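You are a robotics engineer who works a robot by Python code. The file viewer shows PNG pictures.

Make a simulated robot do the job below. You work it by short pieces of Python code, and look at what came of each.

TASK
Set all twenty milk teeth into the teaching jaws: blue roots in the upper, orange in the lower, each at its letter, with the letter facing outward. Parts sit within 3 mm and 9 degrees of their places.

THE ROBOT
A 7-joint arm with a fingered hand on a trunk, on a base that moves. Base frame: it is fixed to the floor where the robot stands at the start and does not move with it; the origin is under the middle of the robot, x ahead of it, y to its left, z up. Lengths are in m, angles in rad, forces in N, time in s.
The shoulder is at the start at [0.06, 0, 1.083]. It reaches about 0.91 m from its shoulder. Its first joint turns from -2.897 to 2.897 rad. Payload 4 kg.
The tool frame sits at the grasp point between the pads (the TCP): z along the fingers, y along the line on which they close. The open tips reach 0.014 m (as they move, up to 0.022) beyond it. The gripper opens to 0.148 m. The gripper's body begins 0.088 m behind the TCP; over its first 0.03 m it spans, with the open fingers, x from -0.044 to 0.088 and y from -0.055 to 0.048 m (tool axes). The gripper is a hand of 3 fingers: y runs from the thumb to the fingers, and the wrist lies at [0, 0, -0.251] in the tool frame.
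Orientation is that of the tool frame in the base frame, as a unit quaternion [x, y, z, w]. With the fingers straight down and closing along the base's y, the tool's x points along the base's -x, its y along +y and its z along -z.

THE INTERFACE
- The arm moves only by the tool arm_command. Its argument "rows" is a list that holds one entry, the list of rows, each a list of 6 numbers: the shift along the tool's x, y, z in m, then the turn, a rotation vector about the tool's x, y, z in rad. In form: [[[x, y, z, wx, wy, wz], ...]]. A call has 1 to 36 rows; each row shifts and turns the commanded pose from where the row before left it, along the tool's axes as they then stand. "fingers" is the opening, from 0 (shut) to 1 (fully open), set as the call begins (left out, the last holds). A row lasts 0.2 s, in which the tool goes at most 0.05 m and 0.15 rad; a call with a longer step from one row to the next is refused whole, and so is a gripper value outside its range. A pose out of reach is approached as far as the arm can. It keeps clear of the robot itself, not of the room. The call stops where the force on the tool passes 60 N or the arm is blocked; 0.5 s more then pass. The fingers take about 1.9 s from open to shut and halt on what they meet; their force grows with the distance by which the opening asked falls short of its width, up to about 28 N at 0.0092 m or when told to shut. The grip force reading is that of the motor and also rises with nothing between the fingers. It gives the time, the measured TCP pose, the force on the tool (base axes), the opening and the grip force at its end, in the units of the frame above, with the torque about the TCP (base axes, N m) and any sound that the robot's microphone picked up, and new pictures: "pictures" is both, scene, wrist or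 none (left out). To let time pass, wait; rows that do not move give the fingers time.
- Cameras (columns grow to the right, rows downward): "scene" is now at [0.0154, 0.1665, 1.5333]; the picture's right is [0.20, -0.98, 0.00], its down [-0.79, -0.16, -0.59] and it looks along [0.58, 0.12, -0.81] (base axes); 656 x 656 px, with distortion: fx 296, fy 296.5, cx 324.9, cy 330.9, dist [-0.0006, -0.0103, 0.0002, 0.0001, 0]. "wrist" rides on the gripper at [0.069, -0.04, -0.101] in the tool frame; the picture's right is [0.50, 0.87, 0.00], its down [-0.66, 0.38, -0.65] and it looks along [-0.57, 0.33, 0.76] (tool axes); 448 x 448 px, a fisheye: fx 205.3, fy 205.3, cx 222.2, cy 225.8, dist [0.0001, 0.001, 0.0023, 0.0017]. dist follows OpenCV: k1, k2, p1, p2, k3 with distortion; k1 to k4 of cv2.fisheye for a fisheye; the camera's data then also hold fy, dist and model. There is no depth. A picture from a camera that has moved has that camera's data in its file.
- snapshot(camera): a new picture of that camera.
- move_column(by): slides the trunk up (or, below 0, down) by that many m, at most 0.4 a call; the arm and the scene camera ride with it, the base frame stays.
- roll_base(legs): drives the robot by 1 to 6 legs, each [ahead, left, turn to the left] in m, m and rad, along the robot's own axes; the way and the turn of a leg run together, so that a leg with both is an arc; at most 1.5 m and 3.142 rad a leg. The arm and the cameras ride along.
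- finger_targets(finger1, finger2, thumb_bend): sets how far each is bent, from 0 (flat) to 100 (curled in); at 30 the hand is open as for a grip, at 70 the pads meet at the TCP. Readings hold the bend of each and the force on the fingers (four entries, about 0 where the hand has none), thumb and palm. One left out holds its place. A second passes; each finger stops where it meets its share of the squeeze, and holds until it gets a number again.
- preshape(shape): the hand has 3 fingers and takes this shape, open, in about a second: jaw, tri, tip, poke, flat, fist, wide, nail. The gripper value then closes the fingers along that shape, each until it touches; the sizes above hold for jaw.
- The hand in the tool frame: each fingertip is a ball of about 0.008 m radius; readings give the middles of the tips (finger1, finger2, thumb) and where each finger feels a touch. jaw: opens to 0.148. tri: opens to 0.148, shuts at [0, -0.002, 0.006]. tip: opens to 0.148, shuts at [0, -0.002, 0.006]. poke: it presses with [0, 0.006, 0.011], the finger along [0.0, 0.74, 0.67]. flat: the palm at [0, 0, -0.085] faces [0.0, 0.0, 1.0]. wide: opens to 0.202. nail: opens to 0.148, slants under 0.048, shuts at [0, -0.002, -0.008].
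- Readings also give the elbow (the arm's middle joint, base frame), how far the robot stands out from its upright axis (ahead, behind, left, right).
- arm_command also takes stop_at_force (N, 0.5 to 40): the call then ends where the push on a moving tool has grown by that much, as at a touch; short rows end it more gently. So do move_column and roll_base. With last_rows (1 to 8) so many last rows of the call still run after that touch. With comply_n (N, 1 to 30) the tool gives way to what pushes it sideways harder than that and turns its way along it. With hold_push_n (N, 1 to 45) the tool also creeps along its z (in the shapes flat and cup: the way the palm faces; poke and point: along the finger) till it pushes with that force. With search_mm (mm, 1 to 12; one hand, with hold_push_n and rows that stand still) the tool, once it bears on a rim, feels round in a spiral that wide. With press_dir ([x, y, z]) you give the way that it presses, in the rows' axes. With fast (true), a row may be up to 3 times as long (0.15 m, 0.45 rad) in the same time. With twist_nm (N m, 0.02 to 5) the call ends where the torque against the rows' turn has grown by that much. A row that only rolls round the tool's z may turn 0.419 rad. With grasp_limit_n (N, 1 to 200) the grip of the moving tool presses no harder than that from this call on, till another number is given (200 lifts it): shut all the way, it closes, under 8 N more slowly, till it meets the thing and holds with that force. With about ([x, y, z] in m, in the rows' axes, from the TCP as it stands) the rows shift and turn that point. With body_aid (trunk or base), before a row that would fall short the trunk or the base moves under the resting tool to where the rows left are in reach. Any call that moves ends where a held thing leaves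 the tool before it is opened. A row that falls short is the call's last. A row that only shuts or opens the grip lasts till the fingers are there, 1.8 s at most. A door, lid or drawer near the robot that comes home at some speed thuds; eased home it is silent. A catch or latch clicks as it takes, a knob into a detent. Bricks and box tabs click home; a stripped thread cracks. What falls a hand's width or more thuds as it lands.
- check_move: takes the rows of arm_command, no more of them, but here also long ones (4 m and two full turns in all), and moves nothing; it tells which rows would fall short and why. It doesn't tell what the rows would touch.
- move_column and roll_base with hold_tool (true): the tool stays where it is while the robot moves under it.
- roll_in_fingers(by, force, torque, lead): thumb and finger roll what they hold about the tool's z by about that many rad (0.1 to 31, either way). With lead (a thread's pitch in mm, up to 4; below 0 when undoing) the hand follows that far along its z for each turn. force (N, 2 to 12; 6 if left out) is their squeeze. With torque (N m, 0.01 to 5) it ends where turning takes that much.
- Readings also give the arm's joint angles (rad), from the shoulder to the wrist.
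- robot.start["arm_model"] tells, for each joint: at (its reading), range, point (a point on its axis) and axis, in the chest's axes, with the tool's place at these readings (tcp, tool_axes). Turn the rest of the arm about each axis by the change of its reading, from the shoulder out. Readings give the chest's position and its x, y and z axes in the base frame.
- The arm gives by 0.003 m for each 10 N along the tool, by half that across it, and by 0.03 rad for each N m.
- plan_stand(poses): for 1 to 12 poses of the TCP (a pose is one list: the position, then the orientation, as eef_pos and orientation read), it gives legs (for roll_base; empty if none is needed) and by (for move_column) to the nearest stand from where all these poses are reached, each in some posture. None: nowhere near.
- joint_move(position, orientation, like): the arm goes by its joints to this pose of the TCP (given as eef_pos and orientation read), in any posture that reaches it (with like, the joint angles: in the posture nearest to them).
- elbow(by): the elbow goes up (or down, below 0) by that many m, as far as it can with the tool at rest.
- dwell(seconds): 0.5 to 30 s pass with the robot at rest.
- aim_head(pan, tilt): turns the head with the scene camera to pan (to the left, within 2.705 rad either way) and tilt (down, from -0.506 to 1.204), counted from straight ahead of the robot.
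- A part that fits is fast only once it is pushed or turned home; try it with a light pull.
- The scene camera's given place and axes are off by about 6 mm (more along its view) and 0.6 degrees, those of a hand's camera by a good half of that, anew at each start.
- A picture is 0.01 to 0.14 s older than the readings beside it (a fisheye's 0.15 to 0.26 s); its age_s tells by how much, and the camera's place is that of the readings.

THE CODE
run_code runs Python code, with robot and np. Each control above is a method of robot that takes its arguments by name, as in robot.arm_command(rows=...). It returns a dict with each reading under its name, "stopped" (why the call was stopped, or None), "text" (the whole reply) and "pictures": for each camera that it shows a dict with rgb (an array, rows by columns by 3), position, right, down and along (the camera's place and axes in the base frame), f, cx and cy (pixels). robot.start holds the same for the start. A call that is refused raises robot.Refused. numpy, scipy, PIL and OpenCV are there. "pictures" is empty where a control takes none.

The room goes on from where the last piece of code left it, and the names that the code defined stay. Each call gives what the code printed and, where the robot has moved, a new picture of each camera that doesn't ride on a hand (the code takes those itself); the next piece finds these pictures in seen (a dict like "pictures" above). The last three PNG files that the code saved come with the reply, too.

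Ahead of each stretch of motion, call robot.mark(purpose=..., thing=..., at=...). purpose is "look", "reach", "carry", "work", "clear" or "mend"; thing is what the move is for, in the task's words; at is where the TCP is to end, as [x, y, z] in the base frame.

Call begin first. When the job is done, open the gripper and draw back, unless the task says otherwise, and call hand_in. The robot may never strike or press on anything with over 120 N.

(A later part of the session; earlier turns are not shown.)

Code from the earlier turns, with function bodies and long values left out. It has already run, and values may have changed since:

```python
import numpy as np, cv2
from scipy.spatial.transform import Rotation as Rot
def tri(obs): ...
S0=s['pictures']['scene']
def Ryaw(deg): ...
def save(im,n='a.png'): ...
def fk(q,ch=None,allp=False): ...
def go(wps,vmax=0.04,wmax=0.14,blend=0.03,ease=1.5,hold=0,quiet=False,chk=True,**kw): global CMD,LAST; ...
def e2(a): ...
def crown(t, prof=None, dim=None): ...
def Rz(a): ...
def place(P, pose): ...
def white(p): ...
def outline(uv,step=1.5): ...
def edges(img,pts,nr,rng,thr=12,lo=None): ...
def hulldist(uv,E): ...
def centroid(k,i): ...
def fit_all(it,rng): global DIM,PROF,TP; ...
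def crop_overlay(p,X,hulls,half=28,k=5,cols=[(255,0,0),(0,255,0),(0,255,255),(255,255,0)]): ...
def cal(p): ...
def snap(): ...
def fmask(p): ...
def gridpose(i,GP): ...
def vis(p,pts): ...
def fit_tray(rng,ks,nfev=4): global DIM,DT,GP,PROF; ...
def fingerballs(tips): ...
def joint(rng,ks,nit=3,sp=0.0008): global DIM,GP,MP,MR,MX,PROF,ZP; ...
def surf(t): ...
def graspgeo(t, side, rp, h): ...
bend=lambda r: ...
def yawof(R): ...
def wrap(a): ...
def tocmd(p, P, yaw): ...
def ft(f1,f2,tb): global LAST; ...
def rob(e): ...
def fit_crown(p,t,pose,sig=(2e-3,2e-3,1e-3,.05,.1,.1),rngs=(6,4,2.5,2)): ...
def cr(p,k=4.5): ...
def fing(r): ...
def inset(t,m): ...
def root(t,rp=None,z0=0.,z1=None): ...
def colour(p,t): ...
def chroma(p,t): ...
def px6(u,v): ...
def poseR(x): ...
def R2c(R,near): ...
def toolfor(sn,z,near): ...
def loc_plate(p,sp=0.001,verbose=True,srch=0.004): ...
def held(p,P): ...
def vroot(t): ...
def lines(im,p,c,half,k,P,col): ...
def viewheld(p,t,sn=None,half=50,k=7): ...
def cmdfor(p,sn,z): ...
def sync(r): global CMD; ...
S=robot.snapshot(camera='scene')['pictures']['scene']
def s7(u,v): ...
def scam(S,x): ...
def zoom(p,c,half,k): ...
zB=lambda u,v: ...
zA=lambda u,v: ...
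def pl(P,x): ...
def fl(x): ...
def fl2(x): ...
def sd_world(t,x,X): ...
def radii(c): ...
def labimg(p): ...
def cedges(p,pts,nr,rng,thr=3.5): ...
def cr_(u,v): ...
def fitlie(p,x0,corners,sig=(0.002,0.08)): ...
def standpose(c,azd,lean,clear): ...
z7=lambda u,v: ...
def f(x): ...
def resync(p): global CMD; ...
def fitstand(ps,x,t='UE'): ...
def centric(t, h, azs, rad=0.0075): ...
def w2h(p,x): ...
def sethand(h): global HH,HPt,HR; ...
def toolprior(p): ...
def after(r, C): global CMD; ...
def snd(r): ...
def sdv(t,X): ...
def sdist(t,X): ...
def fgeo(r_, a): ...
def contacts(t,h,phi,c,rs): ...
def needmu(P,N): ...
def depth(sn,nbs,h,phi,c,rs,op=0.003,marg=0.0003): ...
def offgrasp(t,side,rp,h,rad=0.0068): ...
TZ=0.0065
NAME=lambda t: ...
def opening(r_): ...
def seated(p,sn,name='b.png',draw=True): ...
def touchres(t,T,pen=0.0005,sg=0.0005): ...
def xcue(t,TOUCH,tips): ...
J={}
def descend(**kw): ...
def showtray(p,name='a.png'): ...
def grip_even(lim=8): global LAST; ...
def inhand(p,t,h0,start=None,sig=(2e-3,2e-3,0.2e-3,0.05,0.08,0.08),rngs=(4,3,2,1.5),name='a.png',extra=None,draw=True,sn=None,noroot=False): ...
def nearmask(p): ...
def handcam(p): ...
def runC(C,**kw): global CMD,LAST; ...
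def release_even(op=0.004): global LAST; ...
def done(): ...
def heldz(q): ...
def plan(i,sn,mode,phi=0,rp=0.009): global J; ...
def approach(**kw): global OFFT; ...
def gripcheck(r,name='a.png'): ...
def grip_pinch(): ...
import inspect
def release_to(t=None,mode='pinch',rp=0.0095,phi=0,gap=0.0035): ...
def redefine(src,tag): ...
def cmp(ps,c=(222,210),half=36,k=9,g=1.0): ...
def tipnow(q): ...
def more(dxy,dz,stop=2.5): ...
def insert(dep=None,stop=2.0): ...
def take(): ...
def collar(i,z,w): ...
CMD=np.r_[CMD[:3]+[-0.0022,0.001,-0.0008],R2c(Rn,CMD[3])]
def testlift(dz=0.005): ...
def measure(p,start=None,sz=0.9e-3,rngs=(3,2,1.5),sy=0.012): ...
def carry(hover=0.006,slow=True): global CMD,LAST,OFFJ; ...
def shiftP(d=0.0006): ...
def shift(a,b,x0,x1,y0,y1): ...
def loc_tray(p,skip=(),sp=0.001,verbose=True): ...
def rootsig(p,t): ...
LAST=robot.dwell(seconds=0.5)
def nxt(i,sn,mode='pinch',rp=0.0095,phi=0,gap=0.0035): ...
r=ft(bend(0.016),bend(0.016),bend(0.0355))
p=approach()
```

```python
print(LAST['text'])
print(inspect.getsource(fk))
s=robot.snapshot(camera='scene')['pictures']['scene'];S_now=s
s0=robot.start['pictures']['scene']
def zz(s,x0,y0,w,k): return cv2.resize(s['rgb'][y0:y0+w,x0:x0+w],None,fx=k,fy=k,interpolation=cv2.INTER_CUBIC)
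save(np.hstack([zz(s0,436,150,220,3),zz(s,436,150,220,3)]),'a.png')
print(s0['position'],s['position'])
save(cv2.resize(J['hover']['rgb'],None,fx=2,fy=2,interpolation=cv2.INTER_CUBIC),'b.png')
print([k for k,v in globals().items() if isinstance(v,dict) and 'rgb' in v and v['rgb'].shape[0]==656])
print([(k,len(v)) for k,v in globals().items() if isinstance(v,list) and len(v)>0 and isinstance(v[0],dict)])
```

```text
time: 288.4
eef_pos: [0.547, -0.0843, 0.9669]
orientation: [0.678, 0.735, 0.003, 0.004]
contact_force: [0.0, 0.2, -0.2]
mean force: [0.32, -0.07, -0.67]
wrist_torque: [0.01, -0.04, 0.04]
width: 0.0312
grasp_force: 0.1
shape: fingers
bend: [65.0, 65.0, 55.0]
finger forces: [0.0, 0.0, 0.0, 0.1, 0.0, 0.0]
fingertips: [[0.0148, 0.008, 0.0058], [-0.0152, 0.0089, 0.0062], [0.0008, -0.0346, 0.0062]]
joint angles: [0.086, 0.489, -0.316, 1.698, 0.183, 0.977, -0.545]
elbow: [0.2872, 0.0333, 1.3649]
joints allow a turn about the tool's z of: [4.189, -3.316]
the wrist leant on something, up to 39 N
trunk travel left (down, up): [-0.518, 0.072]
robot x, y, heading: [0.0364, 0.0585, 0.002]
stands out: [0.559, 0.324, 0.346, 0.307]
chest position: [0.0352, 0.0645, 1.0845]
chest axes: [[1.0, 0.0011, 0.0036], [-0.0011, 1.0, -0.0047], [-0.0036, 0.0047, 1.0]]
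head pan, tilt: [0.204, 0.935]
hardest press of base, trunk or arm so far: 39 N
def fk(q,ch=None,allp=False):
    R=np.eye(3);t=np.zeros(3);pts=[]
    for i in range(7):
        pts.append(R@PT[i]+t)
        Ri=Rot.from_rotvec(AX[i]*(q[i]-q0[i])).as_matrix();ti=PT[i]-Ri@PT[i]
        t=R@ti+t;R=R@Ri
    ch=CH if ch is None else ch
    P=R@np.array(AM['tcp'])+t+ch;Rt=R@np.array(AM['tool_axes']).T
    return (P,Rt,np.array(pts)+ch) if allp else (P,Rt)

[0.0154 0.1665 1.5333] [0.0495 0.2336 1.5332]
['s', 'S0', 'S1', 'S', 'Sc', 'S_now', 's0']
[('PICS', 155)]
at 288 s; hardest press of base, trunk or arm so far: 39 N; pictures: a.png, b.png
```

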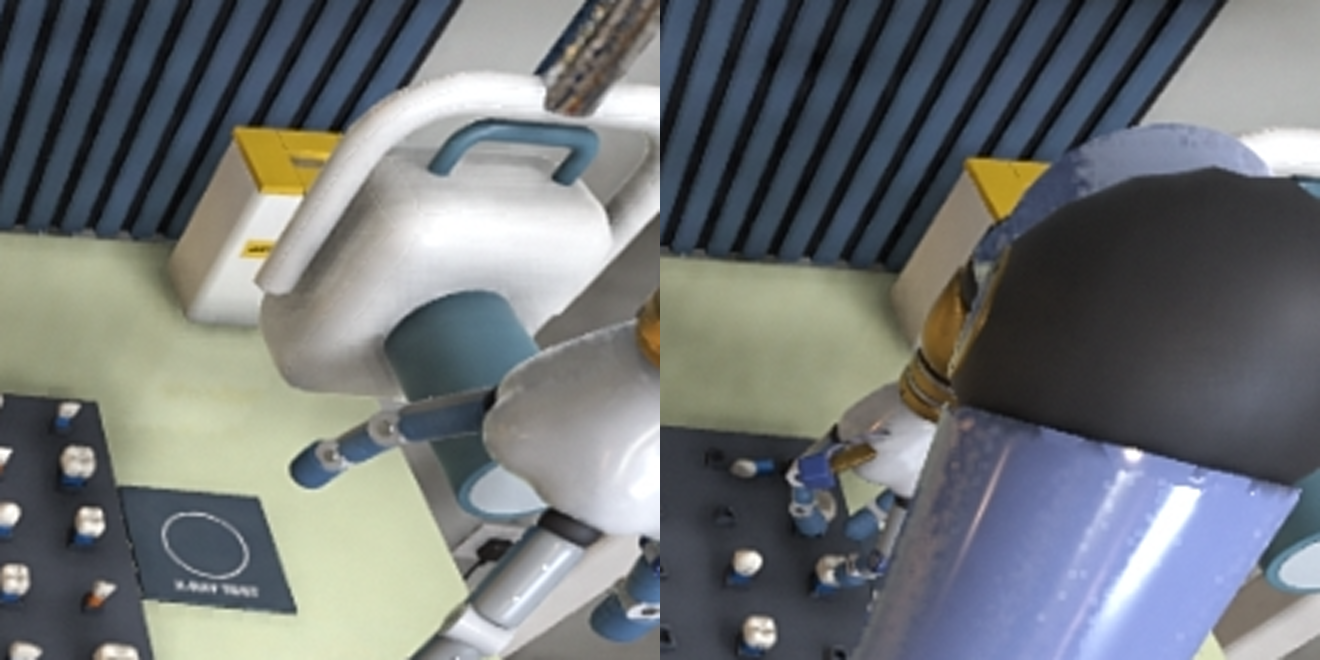

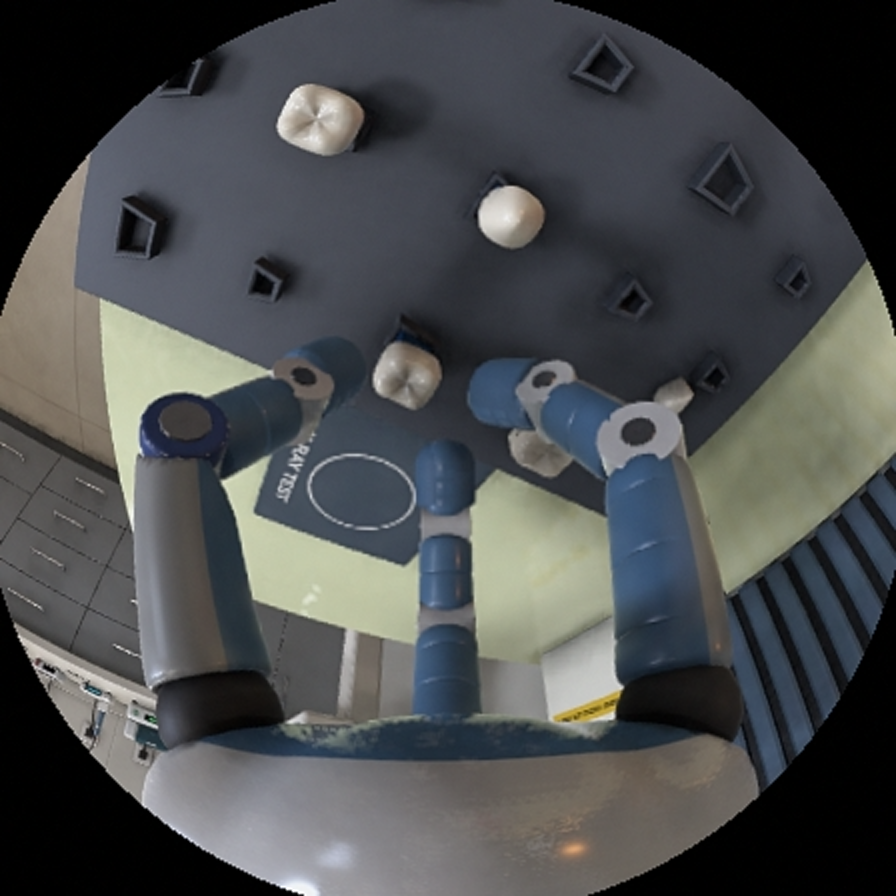

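```python
for k in ('S0','S1','S','Sc'): print(k,globals()[k]['position'],globals()[k]['along'])
ims=[zz(globals()[k],496,170,160,4) for k in ('S0','S1','S','Sc')]
save(np.vstack([np.hstack(ims[:2]),np.hstack(ims[2:])]),'a.png')
print(fk(LAST['joint angles'],allp=True)[2].round(3))
```

```text
S0 [0.0154 0.1665 1.5333] [ 0.581   0.1199 -0.805 ]
S1 [0.0542 0.2254 1.5334] [ 0.5815  0.1206 -0.8045]
S [0.055  0.2268 1.5335] [ 0.5809  0.1198 -0.8051]
Sc [0.0518 0.2285 1.5357] [ 0.575   0.1159 -0.8099]
[[ 0.1    0.06   0.921]
 [ 0.1    0.06   1.083]
 [ 0.147  0.056  1.172]
 [ 0.287  0.033  1.364]
 [ 0.384 -0.009  1.336]
 [ 0.548 -0.092  1.214]
 [ 0.548 -0.091  1.144]]
at 288 s; hardest press of base, trunk or arm so far: 39 N; pictures: a.png
```

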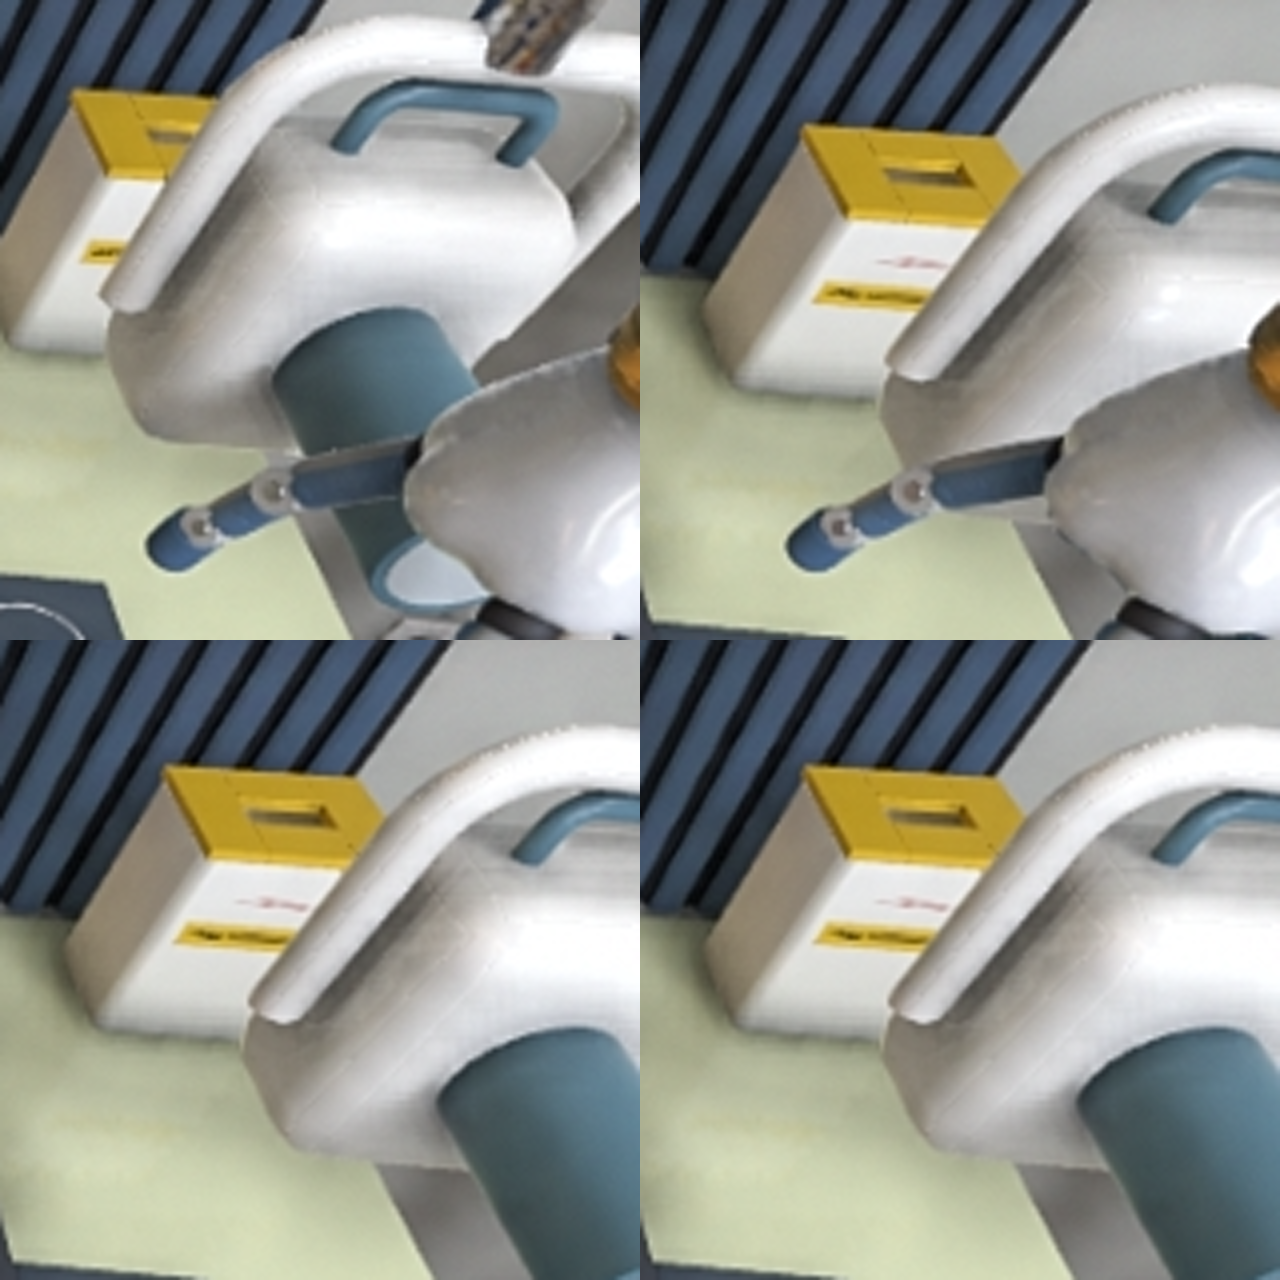

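```python
u=lambda x,y:np.array([496+(x%640+.5)/4-.5,170+(y%640+.5)/4-.5])
for n,a,b in (('yoke end L',(101,296),(250,999)),('yoke end R',(148,306),(295,1019)),('handle foot',(346,152),(526,860)),('cone base L',(273,380),(438,1100)),('body low corner',(150,437),(300,1150)),('yoke bend',(235,90),(418,786)),('box corner',(74,92),(164,768))):
    X,e=tri([(S0,u(*a)),(S,u(*b))]);print(n,X.round(3),e)
```

```text
yoke end L [ 0.583 -0.122  1.158] [array([ 0.4, -0.6]), array([-0.4,  0.6])]
yoke end R [ 0.574 -0.141  1.159] [array([-0.3,  0.4]), array([ 0.4, -0.4])]
handle foot [ 0.583 -0.183  1.244] [array([ 0.3, -0.3]), array([-0.3,  0.3])]
cone base L [ 0.522 -0.184  1.164] [array([-0.1,  0.1]), array([ 0.1, -0.2])]
body low corner [ 0.53  -0.157  1.116] [array([ 0.2, -0.3]), array([-0.2,  0.3])]
yoke bend [ 0.59  -0.127  1.264] [array([ 0.8, -1.4]), array([-1. ,  1.4])]
box corner [ 1.029 -0.239  1.039] [array([-0.,  0.]), array([ 0., -0.])]
at 288 s; hardest press of base, trunk or arm so far: 39 N; pictures: none, as the robot has not moved
```

```python
def lean(deg):
    e=np.r_[e2(J['g'][3]),0];R=Rot.from_rotvec(e*np.radians(deg)).as_matrix()@Ryaw(J['psi']);J['R']=R
    J['P']=J['P']-[0,0,TZ]-R[:,2]*TZ
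redefine(inspect.getsource(descend).replace("dR@Ryaw(J['psi'])","dR@J.get('R',Ryaw(J['psi']))"),'descend5')
lean(9)
tgt=np.r_[CMD[:3]+[0,0.002,0],R2c(J['R'],-86)];print(tgt,J['R'][:,2])
robot.mark(purpose='mend',thing='wrist off the X-ray head',at=tgt[:3].tolist())
r=go([tgt],wmax=0.07,hold=3);print(r['text'])
p=snap();loc_tray(p,sp=0.001);J['hover']=p;OFFT=p['P']-p['cmd'][:3];showtray(p,'b.png');print(fk(r['joint angles'],allp=True)[2].round(3))
```

```text
[  0.5466  -0.0906   0.9643 -85.8236  -8.9761  -0.6554] [ 0.0114 -0.156  -0.9877]
t 289.9 cmd [  0.5466  -0.0906   0.9643 -85.8236] err mm [ 0.8 -0.  -1.1] deg [ 0.2 -0.4 -0.3] F [0.1, -0.5, 0.2] w 0.0312 gf 0.1 j7 -0.379 stop None
time: 289.9
eef_pos: [0.5474, -0.0906, 0.9632]
orientation: [0.681, 0.728, -0.05, 0.059]
contact_force: [0.1, -0.5, 0.2]
mean force: [-0.12, 0.05, 0.34]
wrist_torque: [0.01, 0.03, 0.0]
width: 0.0312
grasp_force: 0.1
shape: fingers
bend: [65.0, 65.0, 55.0]
finger forces: [0.0, 0.0, 0.1, 0.0, 0.0, 0.0]
fingertips: [[0.0148, 0.008, 0.0058], [-0.0152, 0.0089, 0.0062], [0.0008, -0.0346, 0.0062]]
joint angles: [-0.052, 0.461, -0.384, 1.768, 0.031, 0.88, -0.379]
elbow: [0.2795, 0.0601, 1.3721]
joints allow a turn about the tool's z of: [4.189, -3.491]
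the wrist leant on something, up to 41 N
trunk travel left (down, up): [-0.518, 0.072]
robot x, y, heading: [0.0366, 0.0582, 0.0]
stands out: [0.556, 0.324, 0.339, 0.307]
chest position: [0.0395, 0.0614, 1.082]
chest axes: [[1.0, 0.0, 0.0], [0.0, 1.0, -0.0001], [0.0, 0.0001, 1.0]]
head pan, tilt: [0.204, 0.935]
hardest press of base, trunk or arm so far: 41 N
loc_tray n 3 rms px 0.36 d [ 0.6 -0.3 -0.5] [-0.09 -0.07 -0.06] edge 0.23 P-cmd [ 1.5 -0.7 -0.9] -0.21
[[ 0.1    0.06   0.921]
 [ 0.1    0.06   1.083]
 [ 0.144  0.062  1.173]
 [ 0.28   0.056  1.369]
 [ 0.379  0.02   1.339]
 [ 0.543 -0.052  1.211]
 [ 0.544 -0.063  1.142]]
at 290 s; hardest press of base, trunk or arm so far: 41 N; pictures: scene, b.png
```

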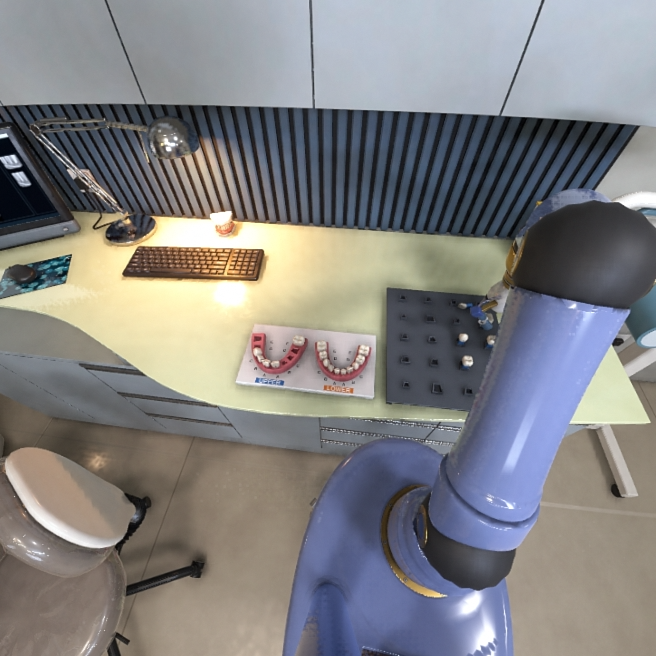

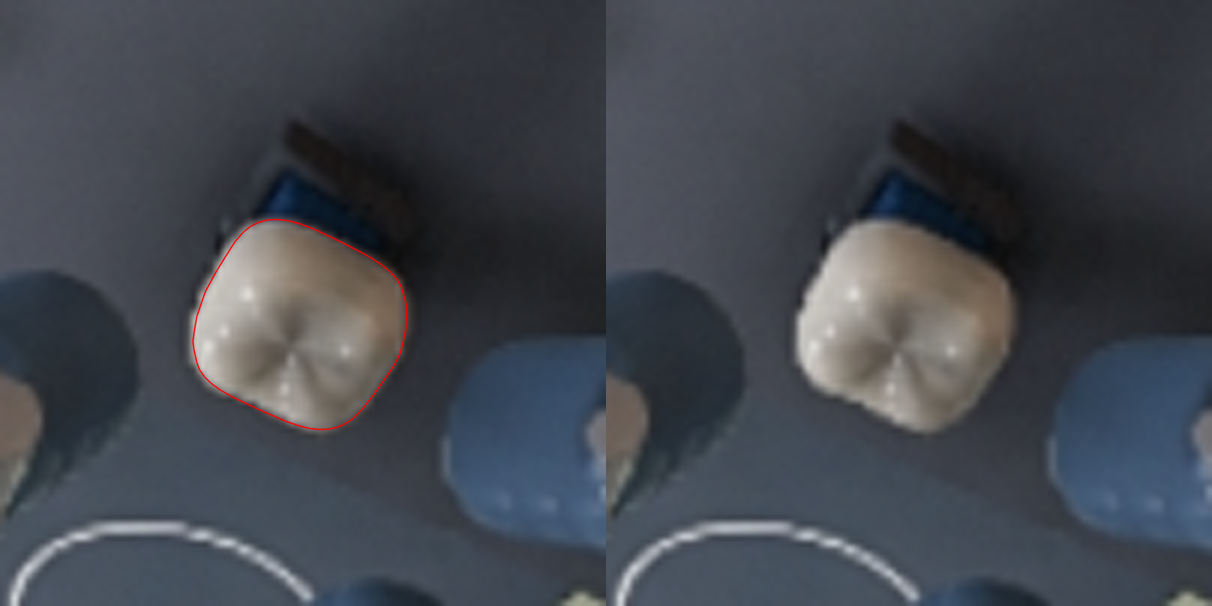

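```python
robot.mark(purpose='reach',thing=NAME('UD'),at=J['P'].tolist())
shiftP(0.0005)
ok=take();print(J['touch'],[l for l in LAST['text'].split('\n') if 'lean' in l])
if ok:
    p=carry(0.006);print([l for l in LAST['text'].split('\n') if 'lean' in l])
    if p is not None: cmp([J['held'],p],c=(212,200),half=44,k=7)
```

```text
t 291.2 cmd [  0.5462  -0.0922   0.9343 -85.5751] err mm [ 2.  -0.3 -1. ] deg [-0.  -0.5 -0.4] F [0.7, 0.2, 0.4] w 0.0312 gf 0.1 j7 -0.401 stop None
  r [16.8 17.6 34.6] z [5.8 6.2 6.2] ff [0.0, 0.1, 0.1, 0.1, 0.0, 0.0] touch None
loc_tray n 3 rms px 0.45 d [ 0.2 -0.5 -0.8] [-0.08 -0.03 -0.05] edge 0.26 P-cmd [ 1.8 -0.9 -1.4] -0.47
tooth in hand frame [ -1.2 -11.6 -13.6] (picture only [ -1.3 -11.7 -13.3] ) planned [  0. -12. -14.]
t 292.5 r [12.4 12.4 27.4] z [7.4 8.1 6.4] ff [2.3, 1.9, 0.0, 0.0, 4.1, 0.1] gf 4.2 F [-1.3, 0.7, 2.2] None
  normal slopes deg [ 2.  6. 15.]
inhand d [0.1 1.1 0. ] yaw,tilts [-0.  -3.5 -0.4] tip d [ 0.3 -0.1  0. ] n 77 0 rms 0.4 None cue [ 0.1 -1.6]
grip ok False
[[[0.0058, 0.0018, 0.0076], [-0.0085, 0.0016, 0.0087], [0.0001, -0.0211, 0.0079]]] []
at 292 s; hardest press of base, trunk or arm so far: 41 N; pictures: scene, b.png
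```

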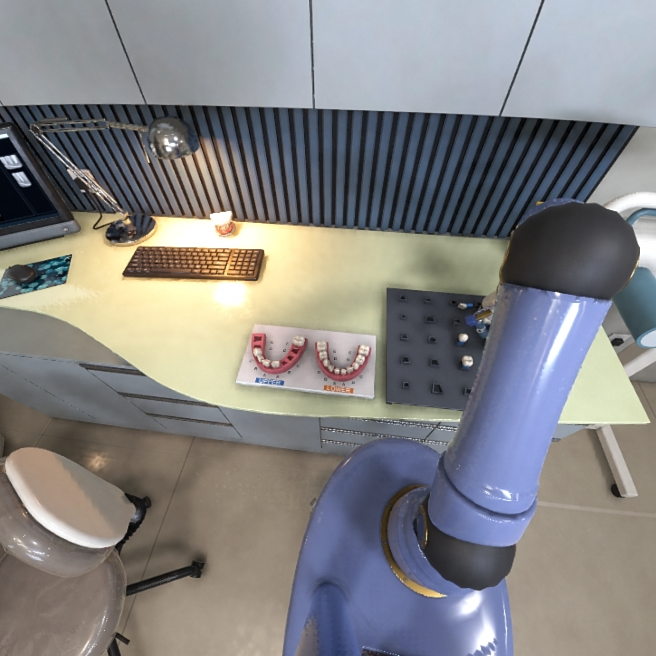

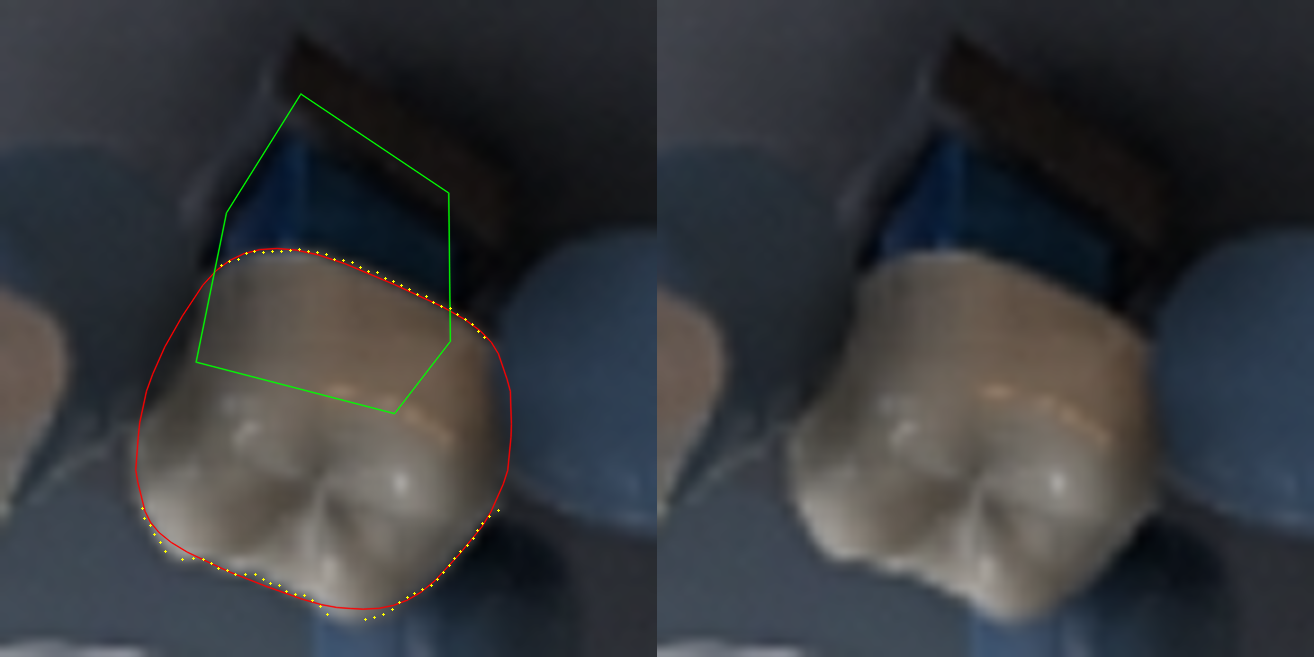

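```python
r=testlift(0.006);cmp([J['held'],J['lift']],c=(212,200),half=44,k=7)
```

```text
t 293.6 cmd [  0.5462  -0.0922   0.9403 -85.5751] err mm [ 1.5 -0.3 -0.9] deg [-0.  -0.5 -0.4] F [-0.4, -0.8, 0.0] w 0.0195 gf 5.3 j7 -0.4 stop None
  r [12.4 11.8 25.5] z [7.4 7.6 6. ] ff [2.9, 2.7, 0.0, 0.0, 4.4, 0.0] touch [[0.0082, 0.0022, 0.0091], [-0.0074, 0.0012, 0.0075], [-0.0002, -0.0198, 0.0063]]
inhand d [-0.   1.6  0.1] yaw,tilts [ 0.2 -5.4 -0.6] tip d [ 0.2 -0.3  0.1] n 70 0 rms 0.47 None cue [ 0.1 -0.3]
mean touch z [8.4 8.1 7.1]
at 294 s; hardest press of base, trunk or arm so far: 41 N; pictures: scene, a.png, b.png
```

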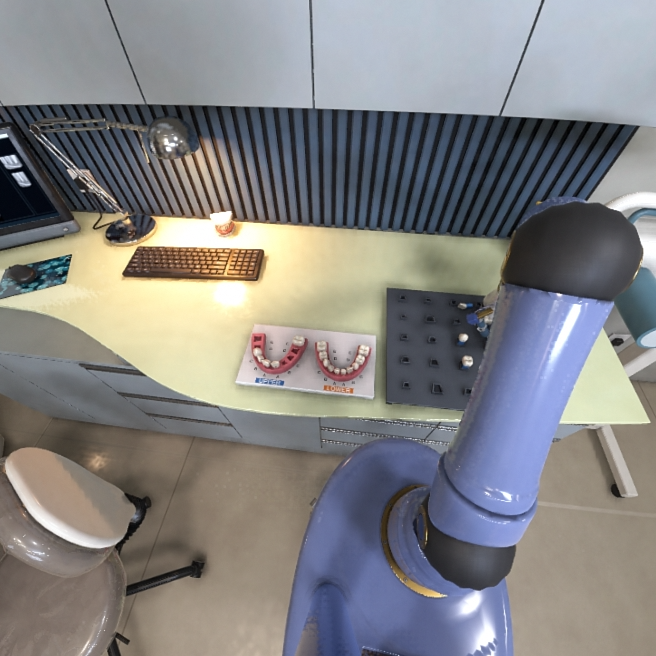

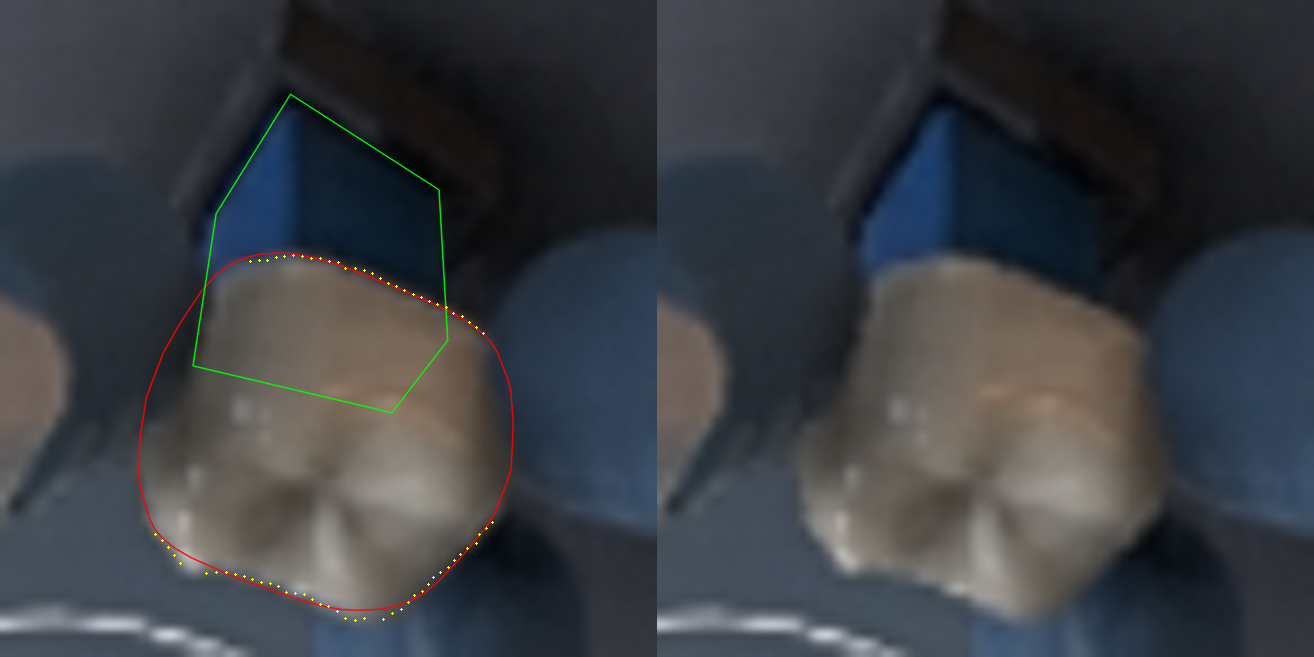

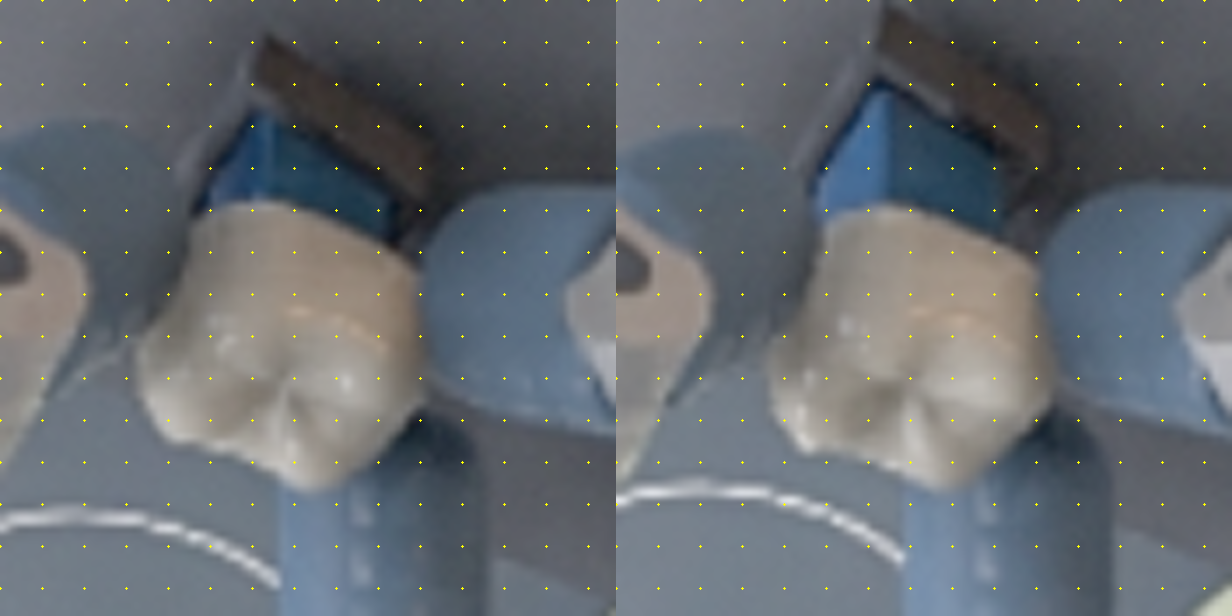

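```python
r=robot.finger_targets(thumb_bend=float(bend(0.0242)));LAST=r;fing(r);J['touch'].append(r.get('touch'))
p=snap();h=inhand(p,J['t'],J['hp'],start=HH,sig=(2e-3,2e-3,0.5e-3,0.025,0.12,0.03),extra=xcue(J['t'],J['touch'],p['tips']),name='a.png');sethand(h)
cmp([J['lift'],p],c=(212,200),half=44,k=7);J['lift']=p
```

```text
r [11.9 11.8 26.2] z [7.4 7.6 6.8] ff [4.9, 2.3, 0.0, 0.0, 6.4, 0.1] touch [[0.0062, 0.0007, 0.0076], [-0.0078, 0.0015, 0.0077], [0.0002, -0.0208, 0.0075]]
inhand d [-0.1  1.1 -0.1] yaw,tilts [ 0.1 -4.9  0.4] tip d [-0.2 -0.6  0. ] n 71 53 rms 0.41 0.47 cue [-0.4 -0.7]
at 295 s; hardest press of base, trunk or arm so far: 41 N; pictures: scene, a.png, b.png
```

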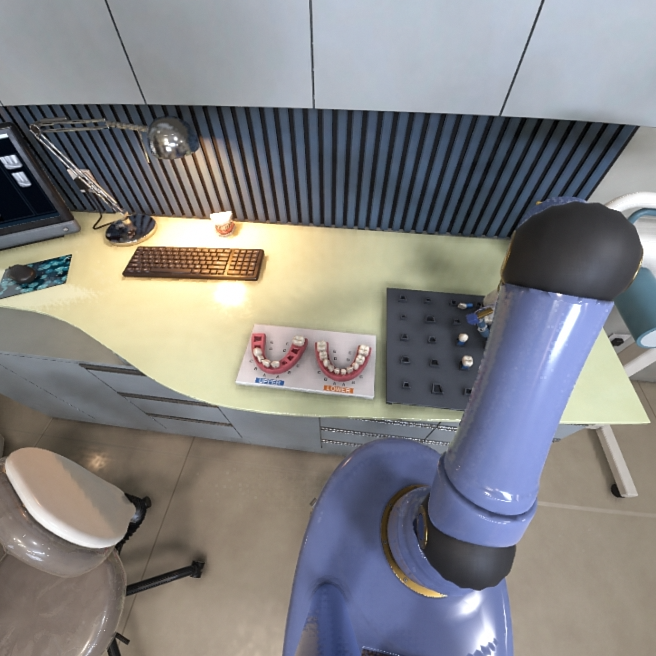

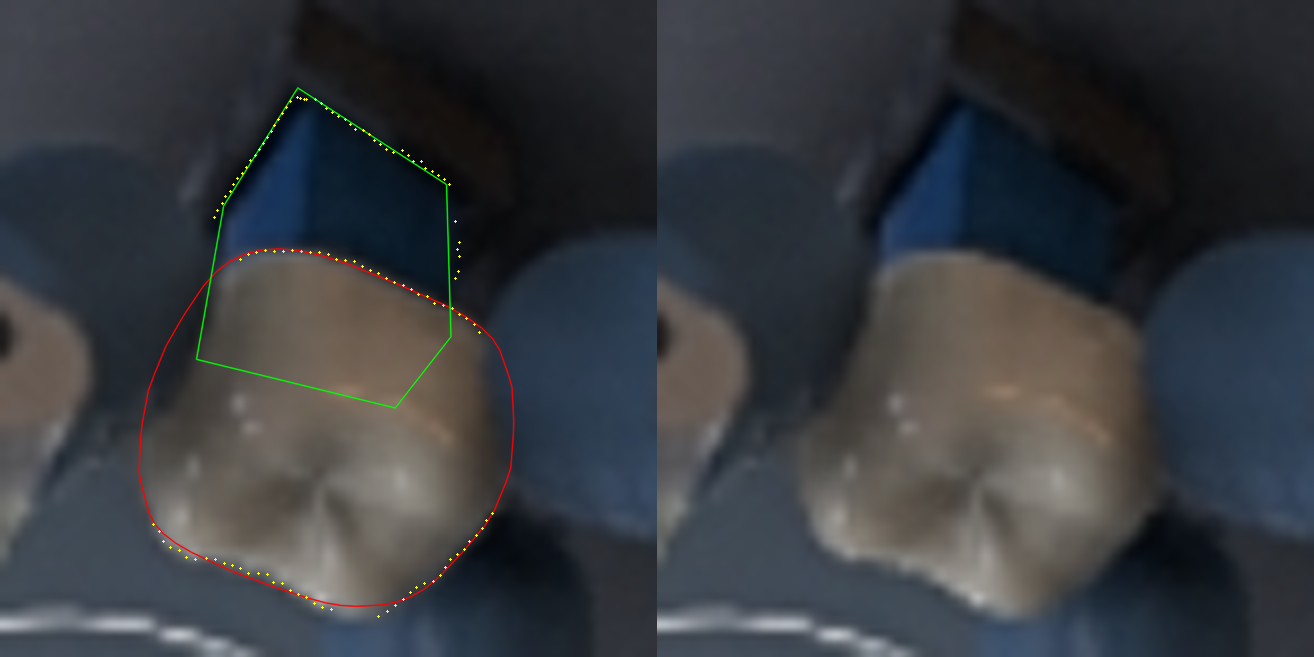

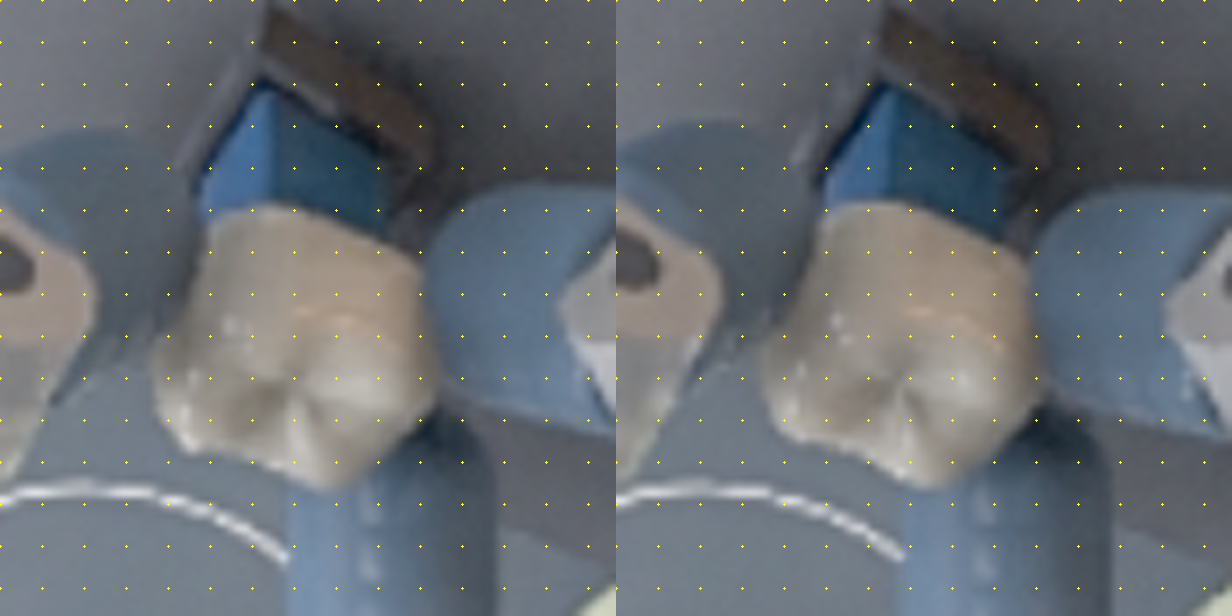

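```python
p=carry(0.006);print([l for l in LAST['text'].split('\n') if 'lean' in l])
if p is not None: cmp([J['lift'],p],c=(212,200),half=44,k=7)
```

```text
t 299.4 cmd [   0.4195    0.47      0.9511 -158.9265] err mm [ 5.3  1.7 -3.5] deg [ 0.1 -0.6 -0.3] F [-0.5, 0.2, 0.1] w 0.0185 gf 6.4 j7 1.95 stop None
  r [11.9 11.8 26.2] z [7.4 7.6 6.8] ff [4.5, 2.4, 0.0, 0.0, 5.9, 0.0] touch [[0.0053, 0.0003, 0.0078], [-0.0079, 0.0007, 0.0069], [0.0008, -0.0208, 0.0068]]
loc_plate n 3 rms px 0.07 d [-1.2 -0.7  0.7] [-0.01  0.01 -0.12] P-cmd [ 3.6  0.3 -3.4] [ 0.08 -0.56 -0.43]
inhand d [ 0.7  1.5 -0.7] yaw,tilts [-1.2 -3.7 -1.2] tip d [ 1.1  0.1 -0.8] n 60 51 rms 0.4 0.43 cue [ 0.2 -0.4]
tip [ 0.8 -0.2  3.5] crown [ 1.   0.4 24. ]
[]
at 299 s; hardest press of base, trunk or arm so far: 41 N; pictures: scene, a.png, b.png
```

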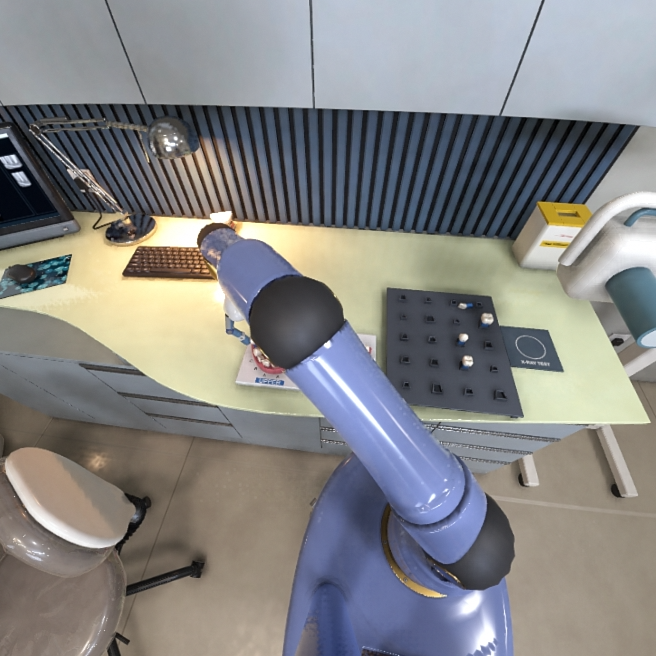

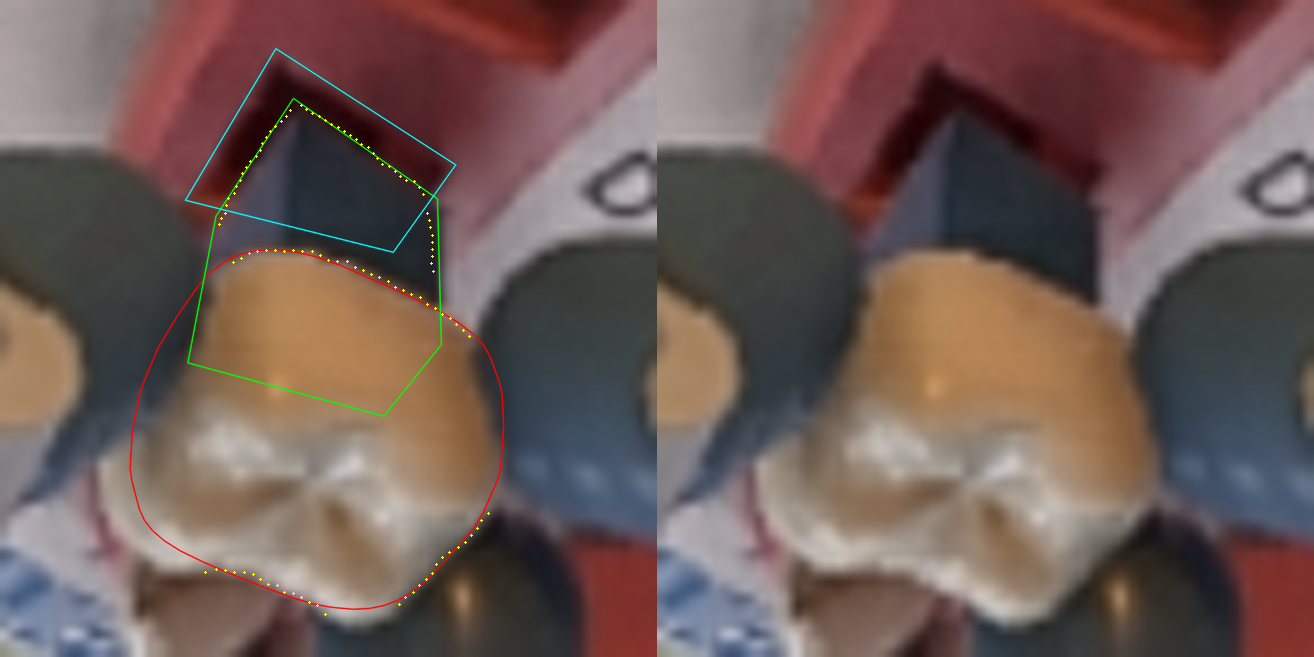

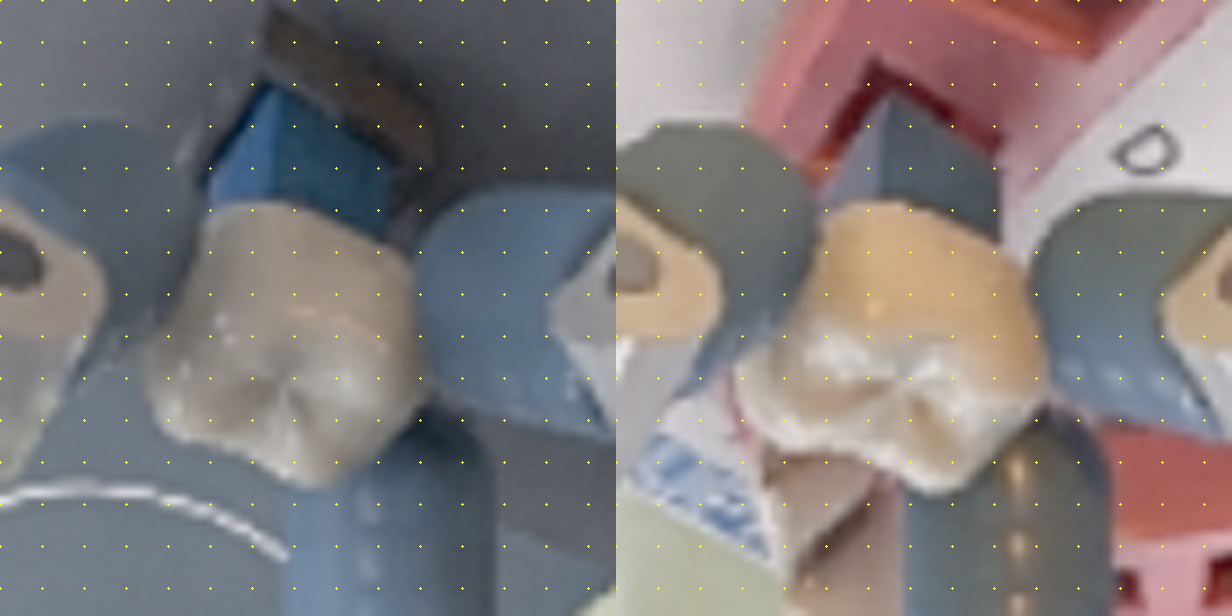

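```python
h=HH.copy();h[0]-=0.0002;h[1]-=0.0002;sethand(h)
r=insert(dep=0.0125,stop=3.5)
def find(Sa,Sb,uv,hw=14):
    T=Sa['rgb'][uv[1]-hw:uv[1]+hw+1,uv[0]-hw:uv[0]+hw+1];R_=cv2.matchTemplate(Sb['rgb'],T,cv2.TM_CCOEFF_NORMED);R_[:max(0,uv[1]-60-hw)]=0;R_[uv[1]+60-hw:]=0;R_[:,:max(0,uv[0]-70-hw)]=0;R_[:,uv[0]+70-hw:]=0
    j=np.unravel_index(R_.argmax(),R_.shape);return np.array([j[1]+hw,j[0]+hw]),R_.max()
uv=(172,138);b,sc_=find(S,S0,uv,22);print(b,sc_,tri([(S,np.array(uv,float)),(S0,b.astype(float))]))
```

```text
t 301.4 cmd [   0.4183    0.4689    0.9465 -157.1682] err mm [ 5.3  1.  -3.7] deg [-0.  -0.3 -0.6] F [0.3, 1.1, 0.4] w 0.0185 gf 7.0 j7 1.918 stop stopped in row 7: the force on the tool changed by as much as was asked; the commanded pose now lies on the row's line, as far along as the tool got
  r [11.9 11.8 26.2] z [7.4 7.6 6.8] ff [5.0, 2.6, 0.1, 0.0, 6.6, 0.1] touch [[0.0059, 0.0016, 0.0083], [-0.008, 0.0014, 0.0069], [0.0001, -0.0212, 0.0068]]
loc_plate n 1 rms px 0.09 d [-1.4 -0.4  0.6] [-0.01  0.01 -0.11] P-cmd [ 3.3  0.7 -4. ] [-0.13 -0.33 -0.74]
tip now [-0.5  0.1 -1.5]
held vs estimate mm [-0.2  0.1  0.5] [-0.4 -0.4 -0.1]
[160 130] 0.91803956 (array([0.8481, 0.8138, 1.2011]), [array([ 0.2, -0.4]), array([-0.1,  0.3])])
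at 301 s; hardest press of base, trunk or arm so far: 41 N; pictures: scene, a.png
```

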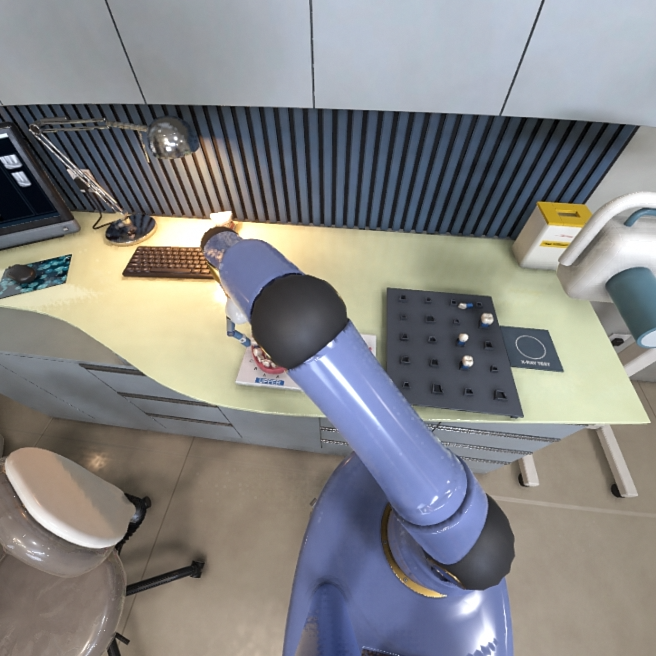

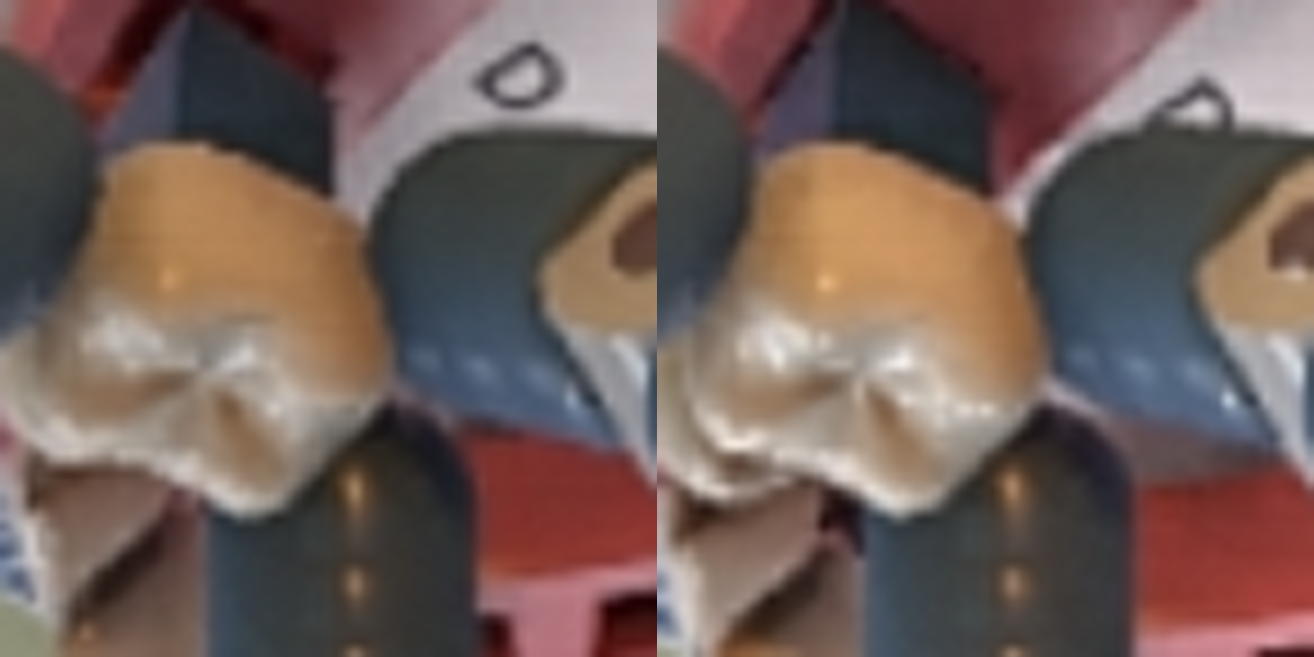

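```python
r=more((0.0,0.0006),0.010,stop=3.5);heldz(J['in'])
```

```text
t 303.4 cmd [   0.4183    0.4695    0.9363 -157.1682] err mm [ 5.   1.3 -3.9] deg [-0.  -0.3 -0.6] F [0.4, 0.2, 0.5] w 0.0185 gf 6.4 j7 1.916 stop None
  r [11.9 11.8 26.2] z [7.4 7.6 6.8] ff [4.9, 2.7, 0.0, 0.1, 6.4, 0.0] touch [[0.0056, 0.0017, 0.0082], [-0.0083, 0.0012, 0.0074], [-0.0003, -0.0209, 0.0066]]
loc_plate n 1 rms px 0.07 d [-1.1 -0.5  0.6] [-0.01  0.01 -0.11] P-cmd [ 3.6  0.6 -3.7] [-0.13 -0.28 -0.76]
tip now [ -0.3   0.5 -11.4]
held vs estimate mm [-0.2  0.2 -0. ] [ 0.1 -0.2 -0.1]
at 303 s; hardest press of base, trunk or arm so far: 41 N; pictures: scene, a.png
```

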